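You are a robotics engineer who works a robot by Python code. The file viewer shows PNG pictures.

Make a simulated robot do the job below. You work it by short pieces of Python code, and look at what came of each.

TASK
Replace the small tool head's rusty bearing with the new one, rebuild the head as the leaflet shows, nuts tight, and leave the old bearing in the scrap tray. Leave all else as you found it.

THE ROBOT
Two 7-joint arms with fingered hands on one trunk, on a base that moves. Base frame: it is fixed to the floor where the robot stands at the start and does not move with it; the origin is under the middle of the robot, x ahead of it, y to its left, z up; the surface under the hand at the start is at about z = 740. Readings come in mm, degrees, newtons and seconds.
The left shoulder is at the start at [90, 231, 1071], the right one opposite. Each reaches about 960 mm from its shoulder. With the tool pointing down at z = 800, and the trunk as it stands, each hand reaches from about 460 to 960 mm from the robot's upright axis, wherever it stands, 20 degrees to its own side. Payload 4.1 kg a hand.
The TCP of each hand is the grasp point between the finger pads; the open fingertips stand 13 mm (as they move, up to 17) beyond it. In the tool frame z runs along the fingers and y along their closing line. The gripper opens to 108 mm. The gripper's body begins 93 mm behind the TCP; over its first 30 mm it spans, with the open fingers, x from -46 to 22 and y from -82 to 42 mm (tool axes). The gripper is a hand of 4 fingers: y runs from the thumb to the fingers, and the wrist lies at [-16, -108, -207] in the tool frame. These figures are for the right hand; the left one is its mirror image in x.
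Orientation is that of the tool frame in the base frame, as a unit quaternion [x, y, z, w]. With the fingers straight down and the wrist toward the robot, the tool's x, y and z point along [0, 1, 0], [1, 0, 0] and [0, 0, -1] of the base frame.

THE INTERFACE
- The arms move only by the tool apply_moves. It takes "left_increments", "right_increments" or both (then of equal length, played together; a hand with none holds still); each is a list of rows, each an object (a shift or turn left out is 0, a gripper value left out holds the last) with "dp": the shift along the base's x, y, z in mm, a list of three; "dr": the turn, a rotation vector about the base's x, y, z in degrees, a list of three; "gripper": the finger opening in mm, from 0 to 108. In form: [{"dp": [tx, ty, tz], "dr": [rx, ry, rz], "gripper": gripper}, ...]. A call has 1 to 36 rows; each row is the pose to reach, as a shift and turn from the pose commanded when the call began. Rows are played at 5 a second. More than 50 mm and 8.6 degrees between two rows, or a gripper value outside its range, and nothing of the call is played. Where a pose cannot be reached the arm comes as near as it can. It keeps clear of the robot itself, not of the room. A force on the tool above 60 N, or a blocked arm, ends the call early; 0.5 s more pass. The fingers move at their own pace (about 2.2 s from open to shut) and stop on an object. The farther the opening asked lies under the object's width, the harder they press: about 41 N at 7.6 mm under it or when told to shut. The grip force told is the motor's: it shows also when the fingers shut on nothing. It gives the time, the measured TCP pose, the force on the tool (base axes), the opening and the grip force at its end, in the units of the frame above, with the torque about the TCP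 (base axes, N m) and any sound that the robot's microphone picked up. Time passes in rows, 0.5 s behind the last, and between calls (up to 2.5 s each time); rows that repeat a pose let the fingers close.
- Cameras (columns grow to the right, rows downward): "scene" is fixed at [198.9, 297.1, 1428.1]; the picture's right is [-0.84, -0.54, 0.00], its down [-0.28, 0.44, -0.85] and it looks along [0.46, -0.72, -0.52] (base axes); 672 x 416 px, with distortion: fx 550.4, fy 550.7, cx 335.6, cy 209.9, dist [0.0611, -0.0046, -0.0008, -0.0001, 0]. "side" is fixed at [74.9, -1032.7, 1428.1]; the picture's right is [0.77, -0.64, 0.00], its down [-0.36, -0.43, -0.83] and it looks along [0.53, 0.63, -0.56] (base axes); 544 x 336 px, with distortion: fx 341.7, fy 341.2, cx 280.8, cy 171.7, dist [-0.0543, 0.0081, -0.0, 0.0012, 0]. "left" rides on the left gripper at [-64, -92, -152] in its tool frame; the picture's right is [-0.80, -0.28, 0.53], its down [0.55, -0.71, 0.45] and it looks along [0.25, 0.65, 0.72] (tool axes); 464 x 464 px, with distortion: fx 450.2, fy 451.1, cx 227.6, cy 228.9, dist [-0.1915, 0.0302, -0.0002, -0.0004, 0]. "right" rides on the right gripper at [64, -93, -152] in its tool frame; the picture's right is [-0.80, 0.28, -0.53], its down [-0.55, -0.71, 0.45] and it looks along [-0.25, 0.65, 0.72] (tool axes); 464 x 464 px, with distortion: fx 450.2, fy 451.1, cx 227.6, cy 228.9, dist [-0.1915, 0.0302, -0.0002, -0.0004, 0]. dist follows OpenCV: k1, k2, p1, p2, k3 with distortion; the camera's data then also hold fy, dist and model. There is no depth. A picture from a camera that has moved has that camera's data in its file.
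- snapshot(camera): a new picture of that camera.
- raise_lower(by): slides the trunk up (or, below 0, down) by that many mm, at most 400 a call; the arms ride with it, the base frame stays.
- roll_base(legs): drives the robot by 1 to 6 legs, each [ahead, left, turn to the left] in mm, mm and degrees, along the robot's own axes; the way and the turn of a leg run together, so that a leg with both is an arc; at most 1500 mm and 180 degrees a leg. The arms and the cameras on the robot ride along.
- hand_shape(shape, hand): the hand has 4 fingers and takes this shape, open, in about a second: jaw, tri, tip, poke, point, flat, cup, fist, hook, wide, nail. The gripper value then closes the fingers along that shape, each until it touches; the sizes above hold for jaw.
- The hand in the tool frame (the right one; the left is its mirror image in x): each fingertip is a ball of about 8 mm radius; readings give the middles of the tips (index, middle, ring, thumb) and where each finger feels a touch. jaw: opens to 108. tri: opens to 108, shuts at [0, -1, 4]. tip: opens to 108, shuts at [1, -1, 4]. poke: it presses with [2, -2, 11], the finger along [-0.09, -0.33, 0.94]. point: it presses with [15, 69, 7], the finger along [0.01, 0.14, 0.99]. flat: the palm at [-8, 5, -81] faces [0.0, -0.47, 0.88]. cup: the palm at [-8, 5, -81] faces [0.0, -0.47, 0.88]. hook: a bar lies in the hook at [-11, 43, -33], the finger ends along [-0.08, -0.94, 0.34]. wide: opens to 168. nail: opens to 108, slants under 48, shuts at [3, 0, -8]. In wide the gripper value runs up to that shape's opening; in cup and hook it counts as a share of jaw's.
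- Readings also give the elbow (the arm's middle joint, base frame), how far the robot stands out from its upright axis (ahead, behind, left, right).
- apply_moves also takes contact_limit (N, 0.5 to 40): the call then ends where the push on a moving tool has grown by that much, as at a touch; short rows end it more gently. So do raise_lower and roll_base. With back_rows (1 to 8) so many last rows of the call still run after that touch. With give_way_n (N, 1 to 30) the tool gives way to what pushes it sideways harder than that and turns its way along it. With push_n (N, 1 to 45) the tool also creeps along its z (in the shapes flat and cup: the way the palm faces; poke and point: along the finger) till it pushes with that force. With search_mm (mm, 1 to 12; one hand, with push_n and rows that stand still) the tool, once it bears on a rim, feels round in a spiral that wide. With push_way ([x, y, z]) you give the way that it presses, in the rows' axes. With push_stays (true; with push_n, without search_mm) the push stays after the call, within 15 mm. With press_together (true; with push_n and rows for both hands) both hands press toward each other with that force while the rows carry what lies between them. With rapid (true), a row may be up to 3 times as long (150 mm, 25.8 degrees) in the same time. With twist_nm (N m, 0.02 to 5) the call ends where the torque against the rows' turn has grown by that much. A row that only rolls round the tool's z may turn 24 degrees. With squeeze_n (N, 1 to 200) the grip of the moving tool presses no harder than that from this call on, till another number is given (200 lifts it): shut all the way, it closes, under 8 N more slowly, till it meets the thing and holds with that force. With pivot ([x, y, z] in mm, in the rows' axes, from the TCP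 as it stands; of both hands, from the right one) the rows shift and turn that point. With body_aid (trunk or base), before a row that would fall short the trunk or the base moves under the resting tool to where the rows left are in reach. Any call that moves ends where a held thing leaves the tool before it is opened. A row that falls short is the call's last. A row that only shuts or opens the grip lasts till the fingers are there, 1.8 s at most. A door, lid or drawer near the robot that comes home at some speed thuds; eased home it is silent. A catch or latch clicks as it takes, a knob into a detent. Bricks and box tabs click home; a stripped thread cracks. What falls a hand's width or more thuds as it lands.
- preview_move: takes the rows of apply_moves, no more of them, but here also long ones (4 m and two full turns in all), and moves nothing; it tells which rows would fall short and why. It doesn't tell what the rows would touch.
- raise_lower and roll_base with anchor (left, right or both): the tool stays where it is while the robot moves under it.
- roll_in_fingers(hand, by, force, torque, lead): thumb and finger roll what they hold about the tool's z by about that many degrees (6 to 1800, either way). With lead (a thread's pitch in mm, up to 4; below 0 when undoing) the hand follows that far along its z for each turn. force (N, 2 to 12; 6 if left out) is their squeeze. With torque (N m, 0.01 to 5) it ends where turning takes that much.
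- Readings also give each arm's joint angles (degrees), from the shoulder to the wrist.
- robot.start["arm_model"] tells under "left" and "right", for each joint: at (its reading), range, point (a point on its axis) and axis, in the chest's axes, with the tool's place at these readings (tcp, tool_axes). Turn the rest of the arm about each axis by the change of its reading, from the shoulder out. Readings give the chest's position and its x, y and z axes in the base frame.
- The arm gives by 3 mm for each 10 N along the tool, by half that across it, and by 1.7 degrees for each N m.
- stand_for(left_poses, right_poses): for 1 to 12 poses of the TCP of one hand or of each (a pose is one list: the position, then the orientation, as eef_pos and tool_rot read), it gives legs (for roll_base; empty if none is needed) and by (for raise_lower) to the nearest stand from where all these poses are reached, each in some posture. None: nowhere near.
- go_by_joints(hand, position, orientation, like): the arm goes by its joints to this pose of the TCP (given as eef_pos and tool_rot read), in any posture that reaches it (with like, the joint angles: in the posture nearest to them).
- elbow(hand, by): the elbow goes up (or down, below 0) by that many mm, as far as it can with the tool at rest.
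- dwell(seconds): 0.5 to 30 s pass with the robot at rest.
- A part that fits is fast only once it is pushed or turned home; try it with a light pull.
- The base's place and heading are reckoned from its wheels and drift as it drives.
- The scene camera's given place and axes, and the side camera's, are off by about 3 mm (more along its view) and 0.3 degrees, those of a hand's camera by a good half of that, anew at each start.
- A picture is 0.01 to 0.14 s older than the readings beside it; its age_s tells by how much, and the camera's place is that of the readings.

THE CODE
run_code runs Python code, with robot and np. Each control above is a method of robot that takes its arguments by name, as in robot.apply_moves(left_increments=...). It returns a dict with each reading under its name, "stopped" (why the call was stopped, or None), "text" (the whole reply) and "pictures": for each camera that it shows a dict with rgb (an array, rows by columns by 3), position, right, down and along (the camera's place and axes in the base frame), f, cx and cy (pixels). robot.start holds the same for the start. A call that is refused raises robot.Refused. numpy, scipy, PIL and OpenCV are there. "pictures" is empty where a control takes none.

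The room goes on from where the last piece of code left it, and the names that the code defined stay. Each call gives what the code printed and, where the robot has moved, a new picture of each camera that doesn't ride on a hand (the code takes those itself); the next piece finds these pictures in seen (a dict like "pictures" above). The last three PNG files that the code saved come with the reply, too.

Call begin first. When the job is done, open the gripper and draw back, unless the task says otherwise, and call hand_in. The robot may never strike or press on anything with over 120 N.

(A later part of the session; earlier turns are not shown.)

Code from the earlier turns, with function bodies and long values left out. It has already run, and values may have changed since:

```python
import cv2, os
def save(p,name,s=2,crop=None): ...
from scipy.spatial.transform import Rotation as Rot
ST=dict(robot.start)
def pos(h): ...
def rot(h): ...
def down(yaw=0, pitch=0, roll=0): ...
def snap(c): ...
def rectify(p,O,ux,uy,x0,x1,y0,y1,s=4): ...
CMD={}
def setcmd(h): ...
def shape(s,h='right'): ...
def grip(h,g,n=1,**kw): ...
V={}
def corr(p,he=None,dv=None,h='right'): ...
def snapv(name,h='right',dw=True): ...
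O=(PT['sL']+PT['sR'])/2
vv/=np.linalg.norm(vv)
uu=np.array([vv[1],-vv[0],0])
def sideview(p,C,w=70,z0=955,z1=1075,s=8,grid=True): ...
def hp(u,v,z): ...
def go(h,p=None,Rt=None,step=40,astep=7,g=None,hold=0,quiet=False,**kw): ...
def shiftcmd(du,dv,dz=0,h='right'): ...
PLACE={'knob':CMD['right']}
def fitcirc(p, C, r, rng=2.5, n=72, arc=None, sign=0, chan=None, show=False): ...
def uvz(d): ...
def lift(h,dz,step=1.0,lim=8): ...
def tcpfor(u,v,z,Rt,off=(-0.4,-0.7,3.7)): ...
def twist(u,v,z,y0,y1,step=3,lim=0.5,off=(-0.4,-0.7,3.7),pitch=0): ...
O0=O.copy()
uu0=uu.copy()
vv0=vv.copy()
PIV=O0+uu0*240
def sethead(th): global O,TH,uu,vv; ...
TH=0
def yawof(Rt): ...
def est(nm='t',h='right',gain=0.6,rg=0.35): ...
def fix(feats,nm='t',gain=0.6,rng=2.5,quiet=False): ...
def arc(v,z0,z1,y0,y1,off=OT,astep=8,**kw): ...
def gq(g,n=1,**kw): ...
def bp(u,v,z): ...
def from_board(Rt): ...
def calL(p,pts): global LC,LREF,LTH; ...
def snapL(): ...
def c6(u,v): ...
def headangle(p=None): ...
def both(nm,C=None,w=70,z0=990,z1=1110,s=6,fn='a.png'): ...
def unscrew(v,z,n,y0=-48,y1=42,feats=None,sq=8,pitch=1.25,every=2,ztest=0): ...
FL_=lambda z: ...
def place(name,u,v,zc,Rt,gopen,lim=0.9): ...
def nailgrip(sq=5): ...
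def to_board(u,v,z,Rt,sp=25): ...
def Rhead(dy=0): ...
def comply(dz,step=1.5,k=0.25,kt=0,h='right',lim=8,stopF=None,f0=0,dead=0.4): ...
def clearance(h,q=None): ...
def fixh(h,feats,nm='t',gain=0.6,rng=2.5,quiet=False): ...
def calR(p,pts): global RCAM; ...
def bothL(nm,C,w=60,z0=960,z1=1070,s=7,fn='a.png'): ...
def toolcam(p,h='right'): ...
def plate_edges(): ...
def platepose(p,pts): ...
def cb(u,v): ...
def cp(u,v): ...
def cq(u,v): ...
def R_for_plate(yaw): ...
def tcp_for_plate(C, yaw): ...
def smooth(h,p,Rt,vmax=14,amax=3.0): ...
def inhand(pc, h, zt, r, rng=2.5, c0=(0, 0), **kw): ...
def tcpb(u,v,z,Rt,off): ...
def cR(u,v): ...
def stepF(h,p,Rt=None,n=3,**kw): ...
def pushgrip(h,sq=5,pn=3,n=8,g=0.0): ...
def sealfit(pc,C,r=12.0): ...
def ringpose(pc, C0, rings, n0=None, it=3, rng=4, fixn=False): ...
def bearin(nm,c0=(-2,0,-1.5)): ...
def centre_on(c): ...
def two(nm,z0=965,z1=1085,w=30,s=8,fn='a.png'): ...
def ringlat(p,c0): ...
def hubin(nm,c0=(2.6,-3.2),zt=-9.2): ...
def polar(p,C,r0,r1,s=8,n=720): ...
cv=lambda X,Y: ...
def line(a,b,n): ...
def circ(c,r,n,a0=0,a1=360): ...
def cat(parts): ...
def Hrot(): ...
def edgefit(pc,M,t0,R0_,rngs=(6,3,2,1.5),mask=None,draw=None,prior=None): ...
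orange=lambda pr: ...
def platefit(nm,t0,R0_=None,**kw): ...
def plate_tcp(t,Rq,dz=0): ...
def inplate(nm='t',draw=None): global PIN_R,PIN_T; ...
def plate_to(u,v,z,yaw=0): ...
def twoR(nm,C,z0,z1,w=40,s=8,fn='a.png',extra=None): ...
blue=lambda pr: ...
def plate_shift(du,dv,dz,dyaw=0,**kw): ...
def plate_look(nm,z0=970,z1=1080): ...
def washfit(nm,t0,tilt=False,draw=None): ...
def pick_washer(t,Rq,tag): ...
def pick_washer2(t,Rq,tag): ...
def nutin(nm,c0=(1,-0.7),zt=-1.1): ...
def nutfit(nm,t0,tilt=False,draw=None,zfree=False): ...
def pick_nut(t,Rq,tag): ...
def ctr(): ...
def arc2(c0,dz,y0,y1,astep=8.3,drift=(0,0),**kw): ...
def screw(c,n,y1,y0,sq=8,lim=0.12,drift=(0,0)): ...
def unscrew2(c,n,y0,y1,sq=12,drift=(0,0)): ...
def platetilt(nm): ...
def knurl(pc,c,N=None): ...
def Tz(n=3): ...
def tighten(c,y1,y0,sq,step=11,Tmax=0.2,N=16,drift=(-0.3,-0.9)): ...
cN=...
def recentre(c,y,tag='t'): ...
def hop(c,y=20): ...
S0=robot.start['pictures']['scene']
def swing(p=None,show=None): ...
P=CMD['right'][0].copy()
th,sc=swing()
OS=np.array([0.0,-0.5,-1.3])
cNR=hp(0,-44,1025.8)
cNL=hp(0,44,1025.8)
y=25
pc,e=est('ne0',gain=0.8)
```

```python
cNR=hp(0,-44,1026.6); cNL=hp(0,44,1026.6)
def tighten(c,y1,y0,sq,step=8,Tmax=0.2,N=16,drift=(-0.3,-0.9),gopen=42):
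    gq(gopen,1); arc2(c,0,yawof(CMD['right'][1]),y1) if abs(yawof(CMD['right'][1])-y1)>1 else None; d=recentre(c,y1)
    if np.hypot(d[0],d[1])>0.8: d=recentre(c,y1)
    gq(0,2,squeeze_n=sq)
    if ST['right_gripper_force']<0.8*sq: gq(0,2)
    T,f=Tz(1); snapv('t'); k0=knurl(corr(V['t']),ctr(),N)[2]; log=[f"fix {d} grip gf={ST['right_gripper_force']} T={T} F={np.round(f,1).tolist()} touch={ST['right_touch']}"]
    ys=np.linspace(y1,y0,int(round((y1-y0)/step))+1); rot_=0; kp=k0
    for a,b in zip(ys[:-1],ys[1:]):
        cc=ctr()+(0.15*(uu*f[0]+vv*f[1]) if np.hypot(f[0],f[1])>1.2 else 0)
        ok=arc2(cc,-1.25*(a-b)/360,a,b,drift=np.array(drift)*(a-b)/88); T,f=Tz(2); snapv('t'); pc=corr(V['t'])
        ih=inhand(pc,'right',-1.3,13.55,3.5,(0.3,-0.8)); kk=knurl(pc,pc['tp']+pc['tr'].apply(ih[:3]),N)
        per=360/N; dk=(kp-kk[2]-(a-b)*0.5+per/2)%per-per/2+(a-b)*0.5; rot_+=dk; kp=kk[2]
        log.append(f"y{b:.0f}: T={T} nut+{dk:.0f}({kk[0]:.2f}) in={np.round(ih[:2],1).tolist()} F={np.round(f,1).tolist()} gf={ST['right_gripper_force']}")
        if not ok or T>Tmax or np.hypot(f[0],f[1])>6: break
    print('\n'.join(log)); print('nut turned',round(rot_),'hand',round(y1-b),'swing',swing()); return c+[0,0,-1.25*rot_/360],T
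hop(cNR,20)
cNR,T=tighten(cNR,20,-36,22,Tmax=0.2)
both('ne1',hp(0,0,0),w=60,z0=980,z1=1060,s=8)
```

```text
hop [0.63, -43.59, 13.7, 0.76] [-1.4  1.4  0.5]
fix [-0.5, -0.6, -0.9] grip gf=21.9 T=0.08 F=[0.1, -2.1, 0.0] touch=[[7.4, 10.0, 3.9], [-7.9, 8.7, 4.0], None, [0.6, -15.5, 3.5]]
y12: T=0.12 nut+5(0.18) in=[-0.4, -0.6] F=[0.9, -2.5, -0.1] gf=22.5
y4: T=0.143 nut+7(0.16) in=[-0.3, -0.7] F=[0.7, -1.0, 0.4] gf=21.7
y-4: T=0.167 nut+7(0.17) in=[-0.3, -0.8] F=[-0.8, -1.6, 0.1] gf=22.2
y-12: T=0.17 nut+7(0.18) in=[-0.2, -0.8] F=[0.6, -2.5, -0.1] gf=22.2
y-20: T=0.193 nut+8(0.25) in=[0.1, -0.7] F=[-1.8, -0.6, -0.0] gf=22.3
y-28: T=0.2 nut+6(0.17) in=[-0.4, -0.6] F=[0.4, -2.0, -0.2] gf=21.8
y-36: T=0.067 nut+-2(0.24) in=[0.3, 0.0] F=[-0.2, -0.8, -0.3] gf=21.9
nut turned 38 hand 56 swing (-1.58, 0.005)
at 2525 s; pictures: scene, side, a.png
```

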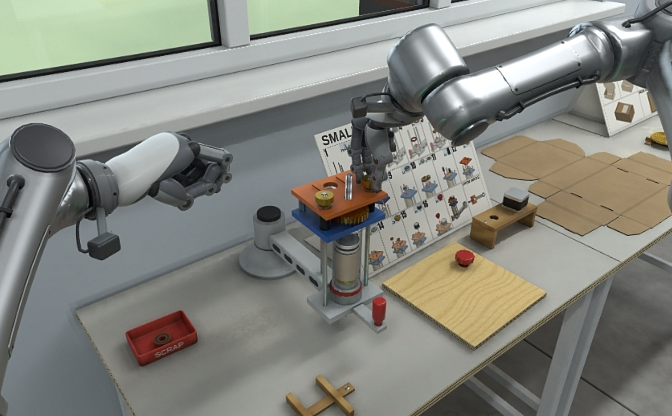

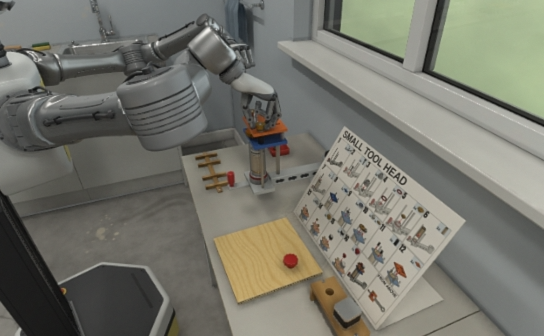

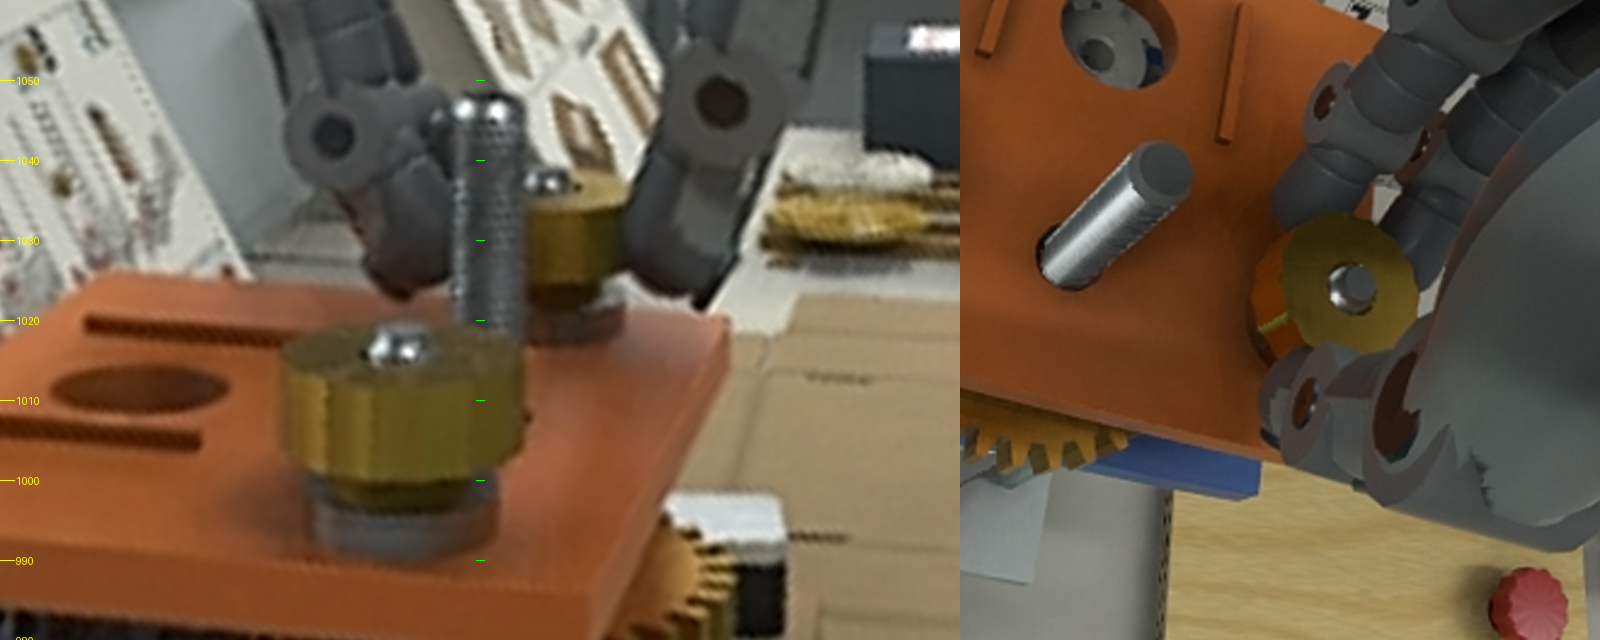

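```python
print({k:(v if not isinstance(v,str) else v[:80]) for k,v in ST.items() if not k.startswith(('left','right'))})
cNR[2]=1026.6
cNR,T=tighten(cNR,10,-10,22,step=4,Tmax=0.165)
```

```text
s: [666.0, -152.2, 1065.4]\nleft_tool_rot: [0.928, -0.0', 'time_s': 2524.6, 'trunk travel left (down, up)': [-622.0, 318.0], 'robot x, y, heading': [-0.1, 0.3, 0.1], 'stands out': [768.0, 289.0, 378.0, 655.0], 'chest position': [4.5, -3.1, 1111.7], 'chest axes': [[1.0, 0.0, -0.0044], [0.0, 1.0, 0.0017], [0.0044, -0.0017, 1.0]], 'pictures': {'scene': {'position': array([ 198.9,  297.1, 1428.1]), 'right': array([-0.8, -0.5,  0. ]), 'down': array([-0.3,  0.4, -0.9]), 'along': array([ 0.5, -0.7, -0.5]), 'f': 550.4, 'cx': 335.6, 'cy': 209.9, 'fy': 550.7, 'dist': array([ 0.1, -0. , -0. , -0. ,  0. ]), 'model': 'radial', 'age_s': 0.097, 'rgb': array([[[192, 216, 181],
        [192, 216, 181],
        [190, 213, 179],
        ...,
        [156, 161, 159],
        [181, 186, 185],
        [182, 187, 186]],

       [[191, 215, 179],
        [191, 215, 180],
        [191, 215, 180],
        ...,
        [167, 171, 170],
        [183, 187, 186],
        [182, 186, 185]],

       [[190, 215, 179],
        [191, 215, 179],
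        [190, 214, 178],
        ...,
        [174, 179, 177],
        [183, 188, 186],
        [182, 186, 184]],

       ...,

       [[113, 121, 125],
        [116, 124, 128],
        [115, 124, 128],
        ...,
        [ 24,  26,  27],
        [ 23,  26,  26],
        [ 22,  24,  24]],

       [[116, 123, 128],
        [116, 125, 129],
        [115, 123, 128],
        ...,
        [ 25,  28,  29],
        [ 22,  25,  26],
        [ 21,  25,  25]],

       [[117, 123, 128],
        [116, 124, 128],
        [114, 123, 128],
        ...,
        [ 24,  27,  27],
        [ 22,  25,  25],
        [ 22,  25,  25]]], shape=(416, 672, 3), dtype=uint8)}, 'right': {'position': array([ 280.6, -356.5, 1328.3]), 'right': array([ 0.3, -0.8,  0.5]), 'down': array([-0.7, -0.5, -0.4]), 'along': array([ 0.6, -0.2, -0.7]), 'f': 450.2, 'cx': 227.6, 'cy': 228.9, 'fy': 451.1, 'dist': array([-0.2,  0. , -0. , -0. ,  0. ]), 'model': 'radial', 'age_s': 0.03, 'rgb': array([[[111, 119, 121],
        [111, 119, 121],
        [110, 118, 120],
        ...,
        [173, 194, 159],
        [174, 195, 160],
        [174, 195, 161]],

       [[111, 120, 122],
        [111, 119, 121],
        [110, 118, 120],
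        ...,
        [174, 195, 160],
        [172, 194, 159],
        [174, 195, 161]],

       [[111, 119, 121],
        [112, 120, 122],
        [112, 120, 121],
        ...,
        [174, 195, 160],
        [174, 196, 161],
        [173, 195, 160]],

       ...,

       [[ 98,  98,  92],
        [ 96,  96,  90],
        [ 94,  94,  88],
        ...,
        [138, 145, 142],
        [140, 146, 144],
        [139, 146, 145]],

       [[100, 100,  93],
        [ 99,  99,  93],
        [ 95,  95,  89],
        ...,
        [134, 141, 138],
        [140, 147, 145],
        [140, 146, 145]],

       [[102, 103,  96],
        [100, 100,  93],
        [ 97,  97,  90],
        ...,
        [130, 137, 134],
        [140, 147, 144],
        [140, 147, 145]]], shape=(464, 464, 3), dtype=uint8)}, 'left': {'position': array([ 468.7,  -70.3, 1274.9]), 'right': array([-0.3, -0.8, -0.5]), 'down': array([-0.7,  0.5, -0.4]), 'along': array([ 0.6,  0.2, -0.7]), 'f': 450.2, 'cx': 227.6, 'cy': 228.9, 'fy': 451.1, 'dist': array([-0.2,  0. , -0. , -0. ,  0. ]), 'model': 'radial', 'age_s': 0.018, 'rgb': array([[[163, 172, 175],
        [162, 172, 175],
        [162, 172, 175],
        ...,
        [139, 147, 149],
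        [138, 147, 148],
        [137, 147, 148]],

       [[161, 172, 175],
        [161, 172, 175],
        [161, 172, 175],
        ...,
        [140, 148, 150],
        [138, 147, 148],
        [137, 148, 147]],

       [[160, 172, 175],
        [162, 172, 176],
        [161, 172, 175],
        ...,
        [138, 147, 149],
        [139, 148, 149],
        [136, 146, 147]],

       ...,

       [[ 68,  74,  76],
        [ 67,  74,  76],
        [ 68,  75,  76],
        ...,
        [161, 163, 152],
        [162, 164, 152],
        [162, 165, 154]],

       [[ 67,  74,  75],
        [ 67,  75,  76],
        [ 67,  75,  76],
        ...,
        [164, 167, 155],
        [164, 166, 155],
        [164, 166, 156]],

       [[ 66,  71,  73],
        [ 66,  73,  74],
        [ 66,  74,  74],
        ...,
        [163, 166, 154],
        [165, 167, 155],
        [164, 165, 155]]], shape=(464, 464, 3), dtype=uint8)}, 'side': {'position': array([   74.9, -1032.7,  1428.1]), 'right': array([ 0.8, -0.6,  0. ]), 'down': array([-0.4, -0.4, -0.8]), 'along': array([ 0.5,  0.6, -0.6]), 'f': 341.7, 'cx': 280.8, 'cy': 171.7, 'fy': 341.2, 'dist': array([-0.1,  0. , -0. ,  0. ,  0. ]), 'model': 'radial', 'age_s': 0.078, 'rgb': array([[[140, 142, 143],
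        [140, 143, 143],
        [140, 144, 143],
        ...,
        [176, 193, 155],
        [179, 195, 157],
        [179, 196, 156]],

       [[139, 142, 142],
        [138, 141, 141],
        [140, 145, 144],
        ...,
        [177, 194, 156],
        [177, 194, 155],
        [178, 196, 155]],

       [[139, 143, 141],
        [139, 144, 142],
        [139, 143, 142],
        ...,
        [178, 194, 156],
        [178, 195, 156],
        [177, 194, 154]],

       ...,

       [[129, 126, 119],
        [130, 126, 119],
        [132, 128, 121],
        ...,
        [124, 128, 126],
        [125, 129, 125],
        [125, 128, 125]],

       [[130, 126, 119],
        [130, 126, 119],
        [132, 128, 121],
        ...,
        [125, 129, 126],
        [125, 129, 126],
        [127, 130, 127]],

       [[131, 127, 120],
        [132, 128, 121],
        [135, 131, 123],
        ...,
        [126, 130, 127],
        [125, 129, 126],
        [126, 129, 126]]], shape=(336, 544, 3), dtype=uint8)}}, 'arm_model': {'left': {'at': [110.64, 44.14, -61.01, 91.98, -98.85, 98.76, -109.48], 'range': [[-66.0, 170.0], [-23.0, 147.0], [-147.0, 147.0], [2.0, 144.0], [-164.0, 164.0], [-115.0, 115.0], [-172.0, 172.0]], 'point': [[66.8, 167.5, 0.2], [87.0, 232.4, 28.3], [182.7, 271.6, 78.4], [412.2, 333.9, 205.9], [456.6, 245.3, 254.2], [446.0, 14.5, 289.6], [479.3, 14.4, 245.9]], 'axis': [[0.0009, -0.9558, -0.2939], [-0.3553, -0.275, 0.8934], [-0.8328, -0.3408, -0.4362], [0.5165, -0.1952, -0.8337], [-0.1701, 0.9309, -0.3233], [0.7498, 0.3352, 0.5705], [-0.6061, 0.0018, 0.7954]], 'slides': [False, False, False, False, False, False, False], 'tcp': [555.3, -2.2, 83.3], 'tool_axes': [[-0.0003, 1.0, -0.0025], [1.0, 0.0003, 0.0053], [0.0053, -0.0025, -1.0]]}, 'right': {'at': [10.35, 102.8,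 44.68, 104.51, -75.89, 103.75, -153.87], 'range': [[-66.0, 170.0], [-23.0, 147.0], [-147.0, 147.0], [2.0, 144.0], [-164.0, 164.0], [-115.0, 115.0], [-172.0, 172.0]], 'point': [[66.8, -163.9, 0.8], [70.7, -237.3, 1.3], [72.2, -349.3, 27.1], [93.7, -604.4, 112.4], [156.7, -587.2, 201.3], [257.2, -432.4, 344.6], [290.5, -432.4, 300.8]], 'axis': [[-0.0009, -0.9548, 0.2972], [-0.9832, -0.0534, -0.1746], [0.013, -0.9744, 0.2245], [-0.8208, 0.1178, 0.559], [0.5496, 0.4295, 0.7165], [-0.3511, 0.897, -0.2684], [0.6057, -0.001, -0.7957]], 'slides': [False, False, False, False, False, False, False], 'tcp': [366.4, -416.4, 138.2], 'tool_axes': [[-0.0008, 1.0, -0.0019], [1.0, 0.0008, 0.0049], [0.0049, -0.0019, -1.0]]}}, 'stopped in row 15 (right hand)': 'the force on the tool changed by as much as was asked; the commanded pose now li', 'heard': 'pop', 'fingers rolled': -360.0, 'strokes': 5, 'stopped in row 1 (left hand)': 'the held thing left the tool; the commanded pose is now the measured one'}
fix [0.6, 0.1, -0.9] grip gf=22.0 T=0.05 F=[1.2, -2.2, 0.3] touch=[[9.3, 9.5, 5.4], [-7.4, 10.3, 4.0], None, [1.1, -15.0, 3.6]]
y6: T=0.073 nut+1(0.17) in=[0.4, -0.7] F=[0.3, -2.3, 0.4] gf=22.5
y2: T=0.08 nut+1(0.12) in=[0.2, -0.7] F=[-1.6, 0.2, 0.3] gf=21.9
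y-2: T=0.013 nut+-1(0.29) in=[-1.4, -1.1] F=[0.7, -2.2, 0.2] gf=22.0
y-6: T=0.09 nut+1(0.22) in=[-1.8, -0.7] F=[0.3, -1.7, -0.2] gf=22.0
y-10: T=0.153 nut+2(0.12) in=[-2.5, -0.5] F=[-0.6, 0.2, 0.4] gf=22.0
nut turned 3 hand 20 swing (-0.72, 0.003)
at 2545 s; pictures: scene, side
```

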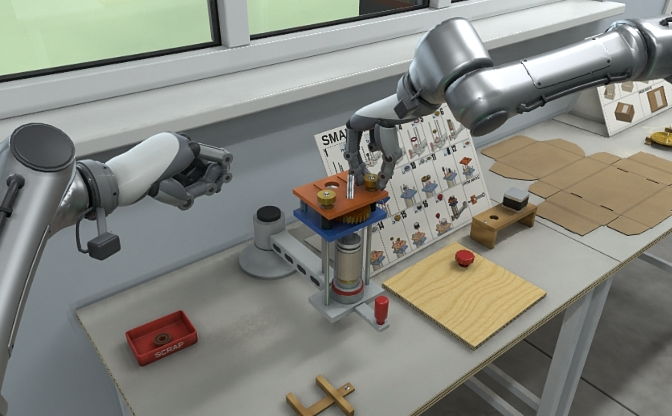

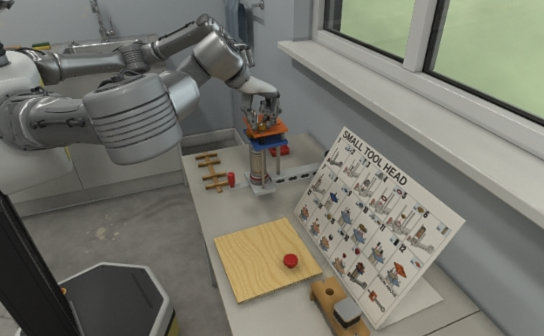

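```python
ST.pop('heard',None)
gq(42,1); th,sc=swing(); sethead(th); print(th)
P=CMD['right'][0].copy(); P[2]=1072; go('right',P,step=9,contact_limit=2,quiet=True,hold=1); est(gain=1)
cNR=hp(0,-44,1026.6); cNL=hp(0,44,1026.6)
hop(cNL,20)
cNL,T=tighten(cNL,20,-36,22,Tmax=0.195)
print(ST.get('heard'))
both('ne2',hp(0,0,0),w=60,z0=980,z1=1060,s=8)
```

```text
-0.48
hop [0.17, 43.35, 13.64, 0.72] [0.7 1.7 1.1]
fix [0.6, -0.4, -0.8] grip gf=15.8 T=0.01 F=[-0.4, -1.1, 0.0] touch=[[7.0, 9.4, 4.4], [-7.1, 10.0, 3.7], None, [-1.6, -14.9, 3.0]]
y12: T=0.123 nut+6(0.17) in=[-1.2, -0.9] F=[-1.5, -0.6, -0.2] gf=22.5
y4: T=0.177 nut+7(0.20) in=[-1.3, -1.1] F=[-1.7, 0.4, -0.2] gf=21.7
y-4: T=0.12 nut+11(0.22) in=[-0.7, -0.8] F=[-2.4, -0.1, 0.0] gf=22.7
y-12: T=0.197 nut+7(0.10) in=[-1.0, -0.1] F=[1.6, -0.4, 0.1] gf=22.4
nut turned 31 hand 32 swing (-0.24, 0.002)
None
at 2569 s; pictures: scene, side, a.png
```

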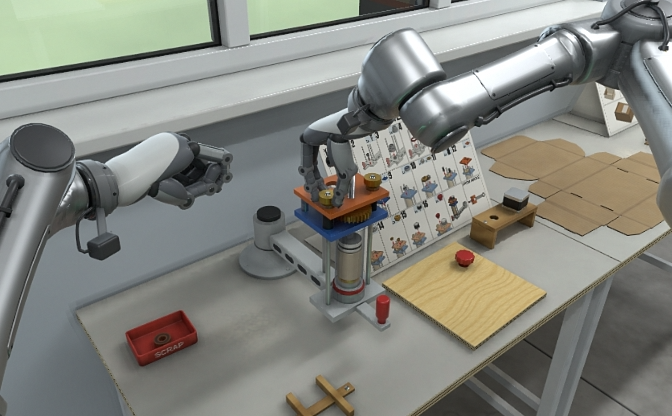

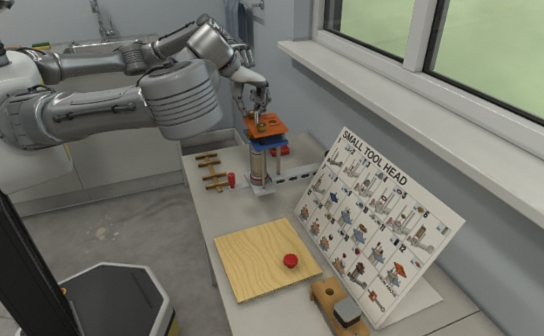

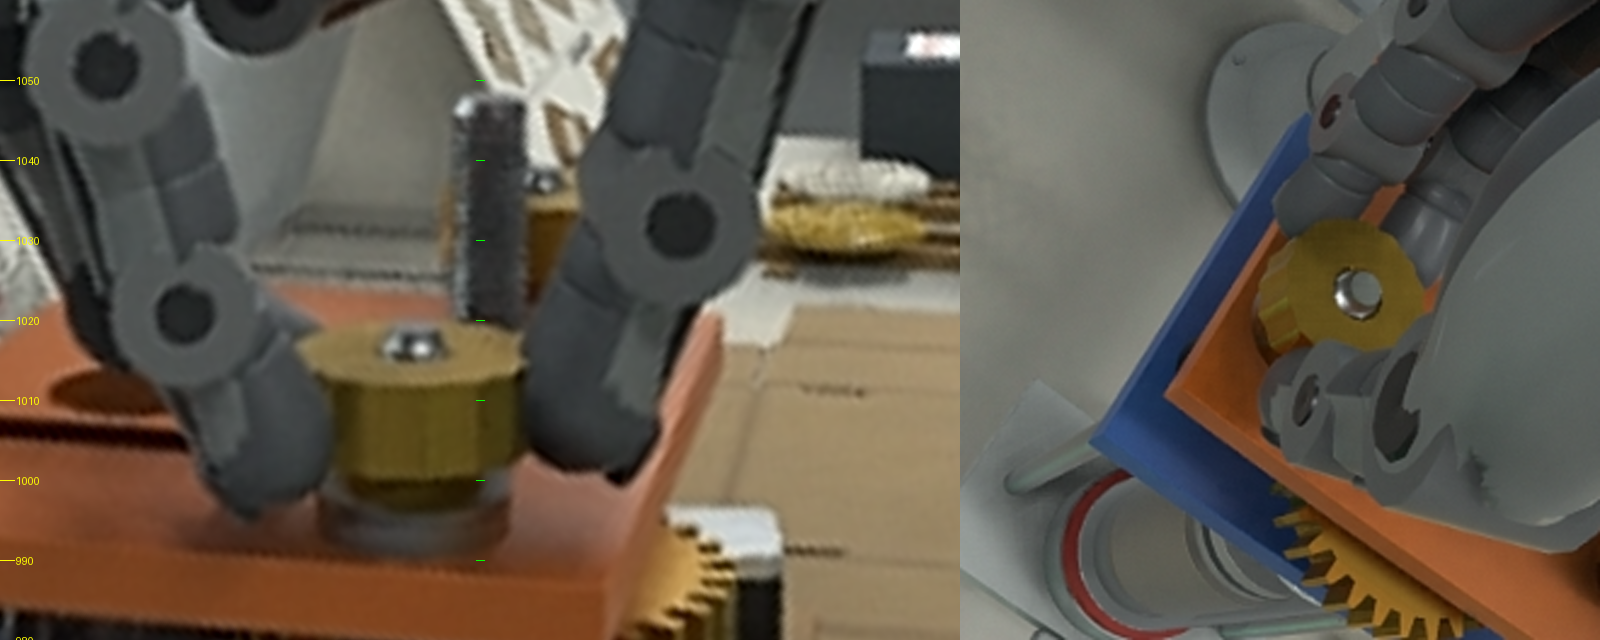

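```python
th,sc=swing(); 
cNL,T=tighten(cNL,15,-17,22,Tmax=0.205)
print(ST.get('heard'))
gq(42,1); P=CMD['right'][0].copy(); P[2]=1072; go('right',P,step=9,contact_limit=2,quiet=True,hold=1)
th,sc=swing(); sethead(th); print(th)
print([(k,np.round(uvz(V[k]['tp']-O)[:2]).tolist(),round(V[k]['tp'][2]),round(yawof(V[k]['tr']))) for k in ('h110','h72','h27','h-18','h-50','k0','k1','m0','m1','m2','m3')])
smooth('right',hp(10,-20,1085),down(10),vmax=20,amax=5)
pc,e=est('ne3',gain=1); V['Lne3']=snapL(); tP,RPl=platefit('ne3',hp(0,0,1007))
save(np.hstack([V[k]['rgb'] for k in('m3','ne3')]),'a.png',2)
```

```text
fix [-0.3, -0.3, -0.2] grip gf=22.1 T=0.025 F=[2.5, -1.0, 0.5] touch=[[7.7, 9.6, 5.1], [-7.9, 9.0, 3.1], None, [1.0, -16.4, 3.0]]
y7: T=0.0 nut+1(0.15) in=[-0.9, -1.1] F=[0.7, 1.2, 0.4] gf=15.5
y-1: T=0.11 nut+0(0.17) in=[-1.2, -0.9] F=[-0.8, 2.3, -0.1] gf=21.5
y-9: T=0.167 nut+-1(0.23) in=[-0.9, 1.0] F=[-0.5, 3.5, 0.1] gf=22.1
y-17: T=0.2 nut+14(0.09) in=[-1.1, 1.0] F=[0.4, 1.0, 0.2] gf=22.0
nut turned 15 hand 32 swing (0.0, 0.001)
None
0.0
[('h110', [59.0, -17.0], 1113, 105), ('h72', [42.0, -35.0], 1113, 72), ('h27', [8.0, -40.0], 1113, 27), ('h-18', [-19.0, -19.0], 1113, -18), ('h-50', [-25.0, 4.0], 1113, -50), ('k0', [0.0, 0.0], 1090, 72), ('k1', [0.0, 0.0], 1057, 72), ('m0', [45.0, 0.0], 1085, 72), ('m1', [45.0, 0.0], 1037, 72), ('m2', [45.0, 0.0], 1041, 72), ('m3', [45.0, 0.0], 1125, 72)]
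ne3 shaft hole uvz [0.79, -1.37, 1005.6] rot uvz [0.18, -1.0, -0.73] in tool [22.43, 0.26, 78.21] (163, 0.1)
at 2591 s; pictures: scene, side, a.png
```

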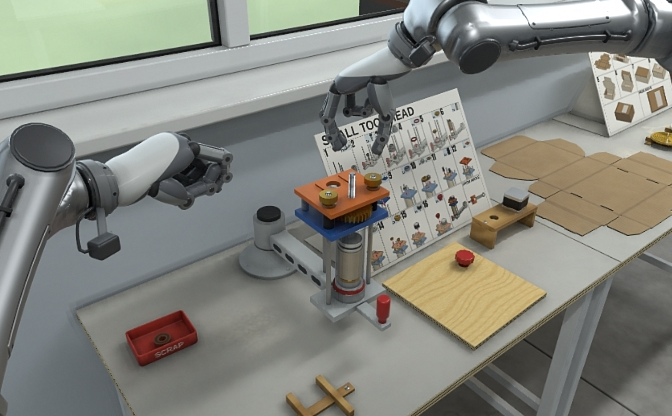

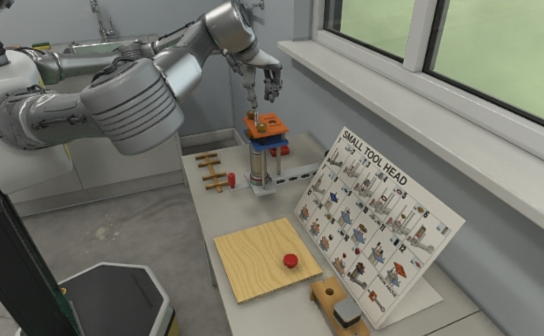

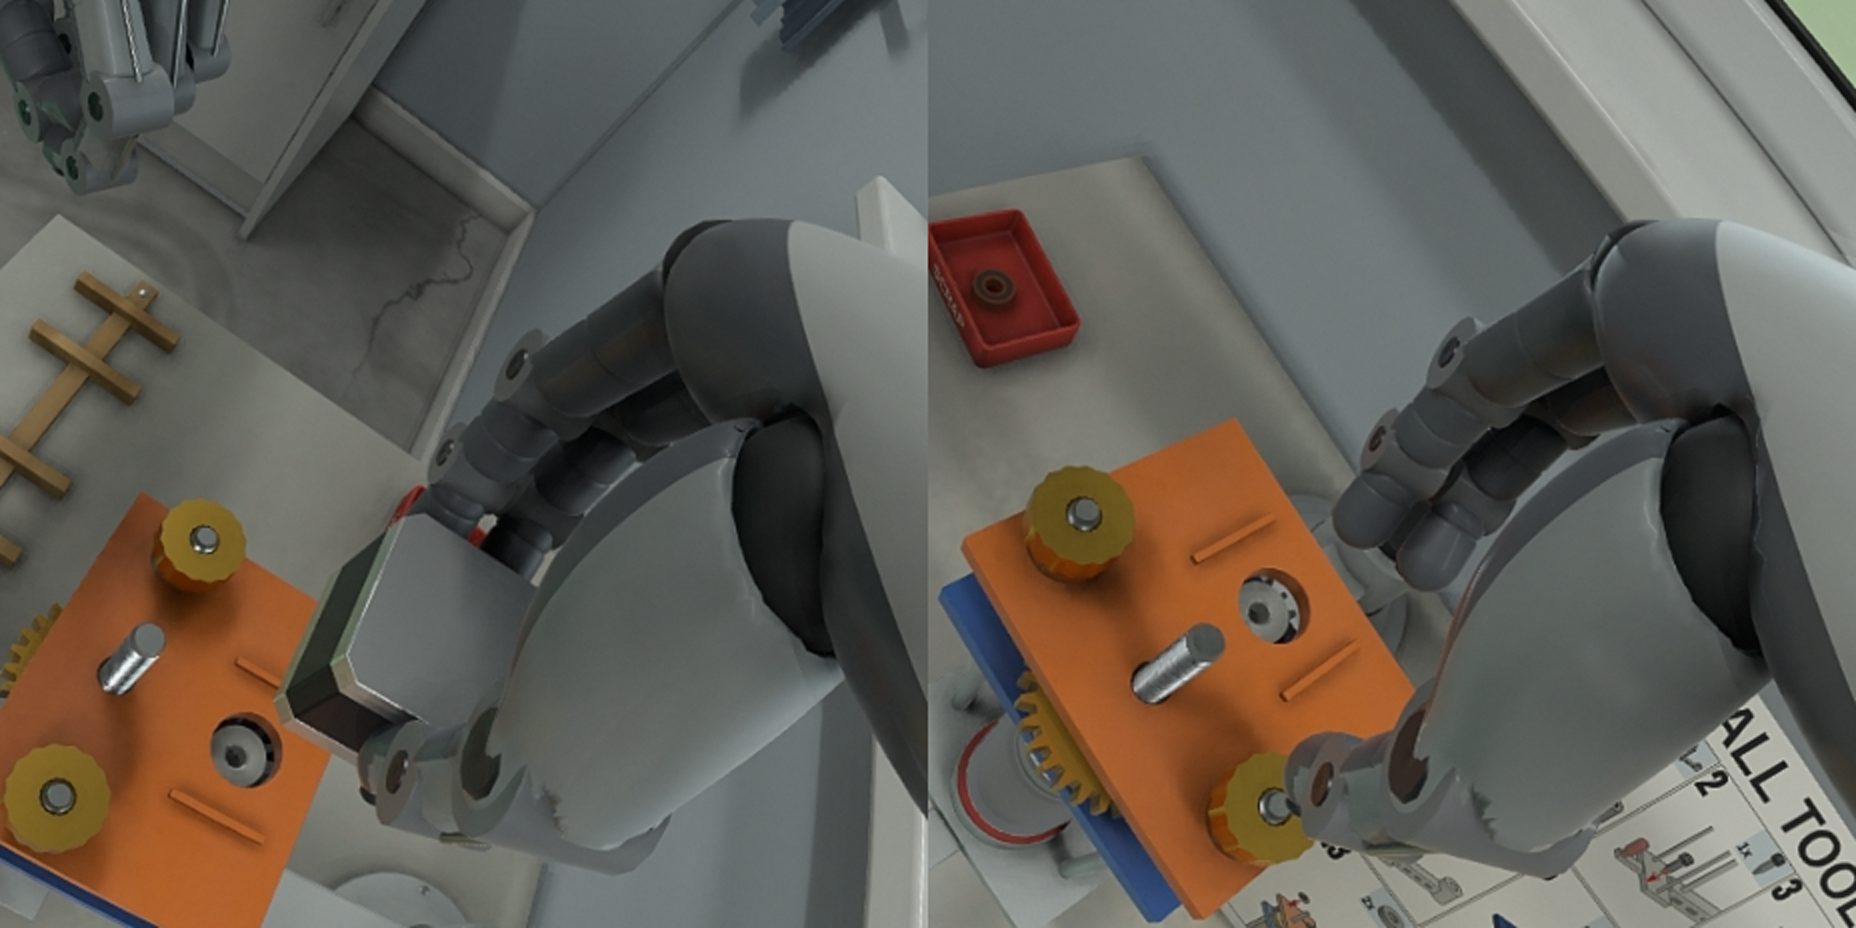

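```python
def depth(nm,v):
    pc=corr(V[nm]); a=fitcirc(pc,hp(0,v,1027),13.55,4.0); a=fitcirc(pc,hp(a[0],a[1],1027),13.55,1.3)
    d=hp(a[0],a[1],1027)-pc['position']; k=-d/d[2]*-1  # per mm of height
    b=fitcirc(pc,hp(a[0],a[1],1029.8),2.95,1.0); b=fitcirc(pc,hp(b[0],b[1],1029.8),2.95,0.6)
    h=uvz(d)[:2]/-d[2]; off=b[:2]-a[:2]
    return round(2.8+float(off@h/(h@h)),2),round(float(np.hypot(*h)),2),np.round([a[3],b[2],b[3]],2).tolist()
for nm in ('h27','h-18','h72','m3','n0','nl0','ne0','ne3'):
    o=[]
    for v in(-44,44):
        try: o.append(depth(nm,v))
        except Exception as ex: o.append(None)
    print(nm,o)
PM2=cat([line((71.7,58,0),(71.7,20,0),25),line((-23.9,58,0),(-23.9,-50,0),40),line((20,58,0),(71.7,58,0),25),circ((46,0,0),11.8,50),circ((0,0,0),5.8,24)])
for nm in('m3','w0','p0','pb4','ne3'):
    t,Rq,q=edgefit(corr(V[nm]),PM2,hp(0,0,1007.5),Hrot(),mask=orange); print(nm,round(t[2],1),np.round((Hrot().inv()*Rq).as_rotvec(degrees=True),2).tolist(),q)
save(np.hstack([sideview(V[k],hp(15,0,0),62,950,1055,7) for k in('Lwd3','Lne3')]),'a.png',1)
save(np.hstack([sideview(corr(V[k]),hp(0,44,0),20,1000,1050,10) for k in('h27','m3','ne0','ne3')]),'b.png',1)
```

```text
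h27 [(2.35, 0.44, [0.85, 2.97, 0.96]), (2.53, 0.62, [0.89, 2.95, 0.96])]
h-18 [(2.31, 0.6, [0.96, 2.86, 0.92]), (2.43, 0.47, [0.85, 2.94, 1.0])]
h72 [(2.72, 0.37, [0.96, 2.97, 0.96]), (2.77, 0.73, [0.68, 2.89, 0.99])]
m3 [(6.64, 0.21, [0.64, 2.99, 0.92]), (2.49, 0.56, [0.99, 2.92, 0.92])]
n0 [(1.84, 0.74, [0.9, 3.35, 0.82]), (2.66, 0.93, [0.9, 2.96, 0.97])]
nl0 [(2.8, 0.94, [0.86, 2.35, 1.0]), (2.52, 0.74, [0.83, 2.99, 0.78])]
ne0 [(3.06, 0.6, [0.39, 3.27, 0.67]), (3.1, 0.79, [0.58, 2.48, 0.74])]
ne3 [(2.5, 0.51, [0.69, 2.96, 0.85]), (2.69, 0.55, [0.88, 2.92, 0.97])]
m3 1007.0 [-0.04, -0.89, -0.2] (108, 0.1)
w0 1007.1 [-0.13, -0.32, 0.26] (143, 0.07)
p0 1009.1 [0.09, 1.09, 0.21] (126, 0.11)
pb4 1008.3 [0.15, 0.71, -0.56] (127, 0.1)
ne3 1005.7 [0.36, -0.98, -0.58] (149, 0.09)
at 2591 s; pictures: a.png, b.png
```

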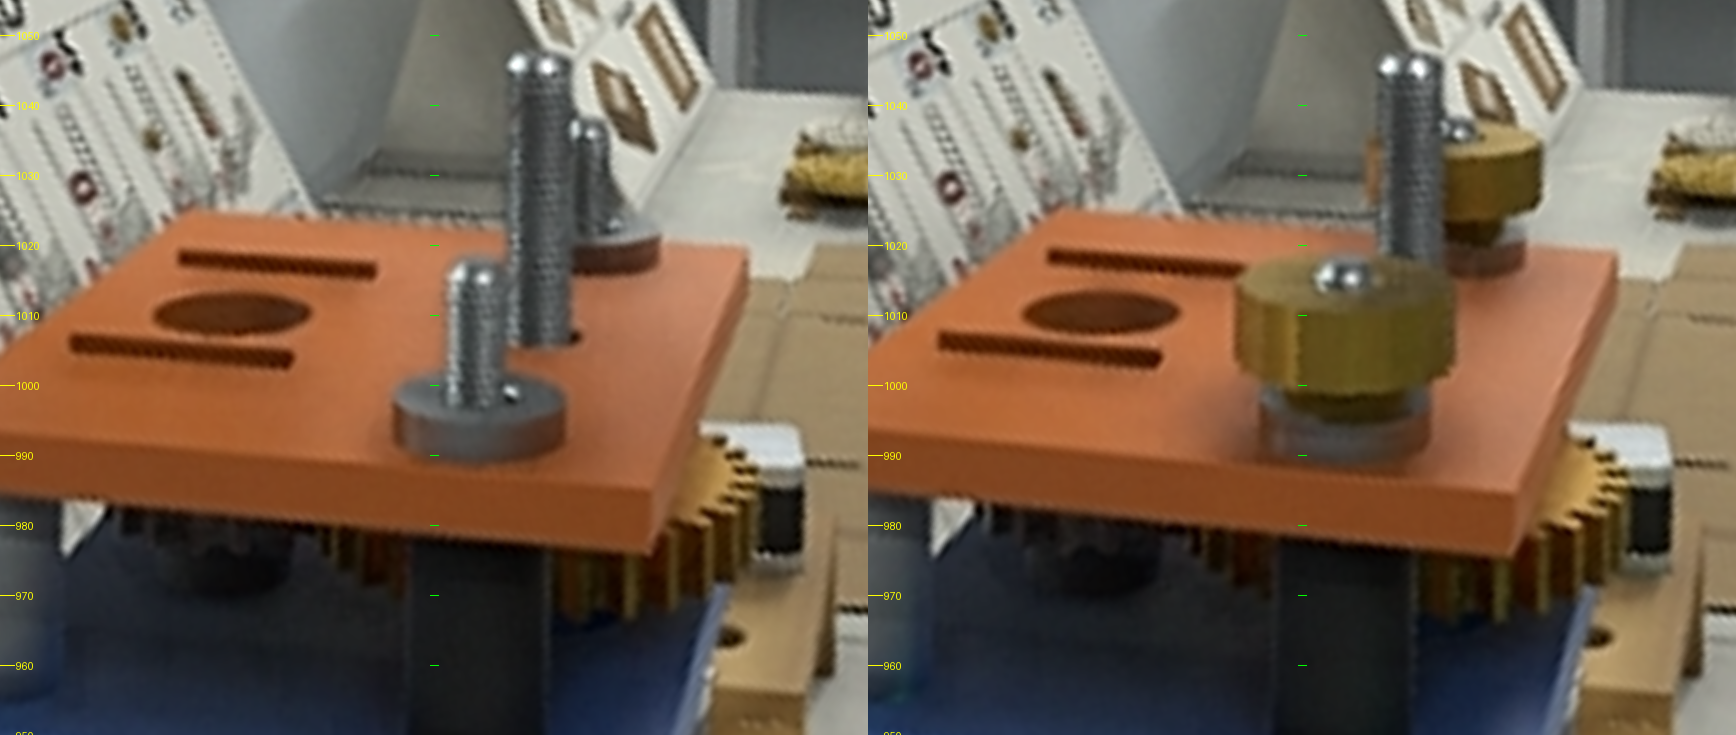

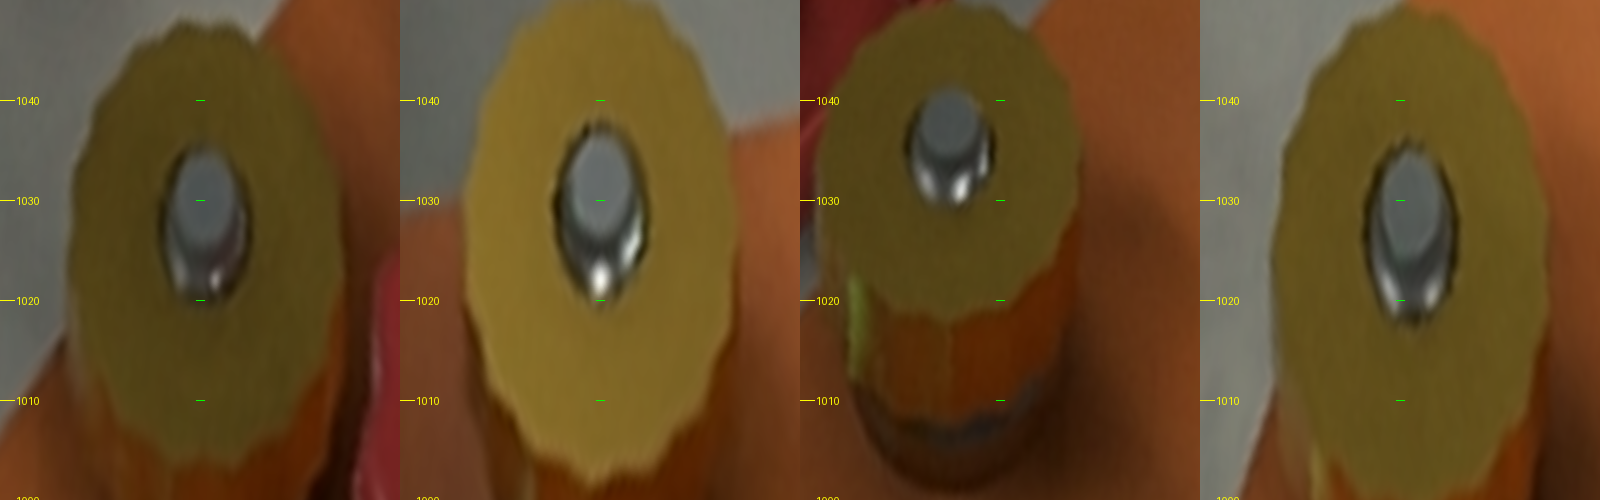

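```python
Pm,Rm_=PLACE['motor']
gq(66,1)
smooth('right',bp(-10,-220,1085),down(0),vmax=28,amax=5)
smooth('right',Pm+[0,0,45],Rm_,vmax=26,amax=5); print(ST['right_joint angles'])
pc,e=est('ma0',gain=1); print(e)
save(np.vstack([np.hstack([cv2.resize(V[k]['rgb'][180:464,40:324],(600,600),interpolation=cv2.INTER_CUBIC) for k in ks]) for ks in (('motor_grip','motor_down','motor_rel'),('m3','ma0','m2'))]),'a.png',1)
save(np.hstack([sideview(V[k],hp(45,0,0),40,1060 if k=='Lm3' else 980,1160 if k=='Lm3' else 1080,7) for k in('Lmotor_grip','Lm3')]),'b.png',1)
```

```text
[71.3, 111.3, -105.0, 81.8, 134.3, -27.8, -28.0]
[-0.9 -0.   0. ]
at 2600 s; pictures: scene, side, a.png, b.png
```

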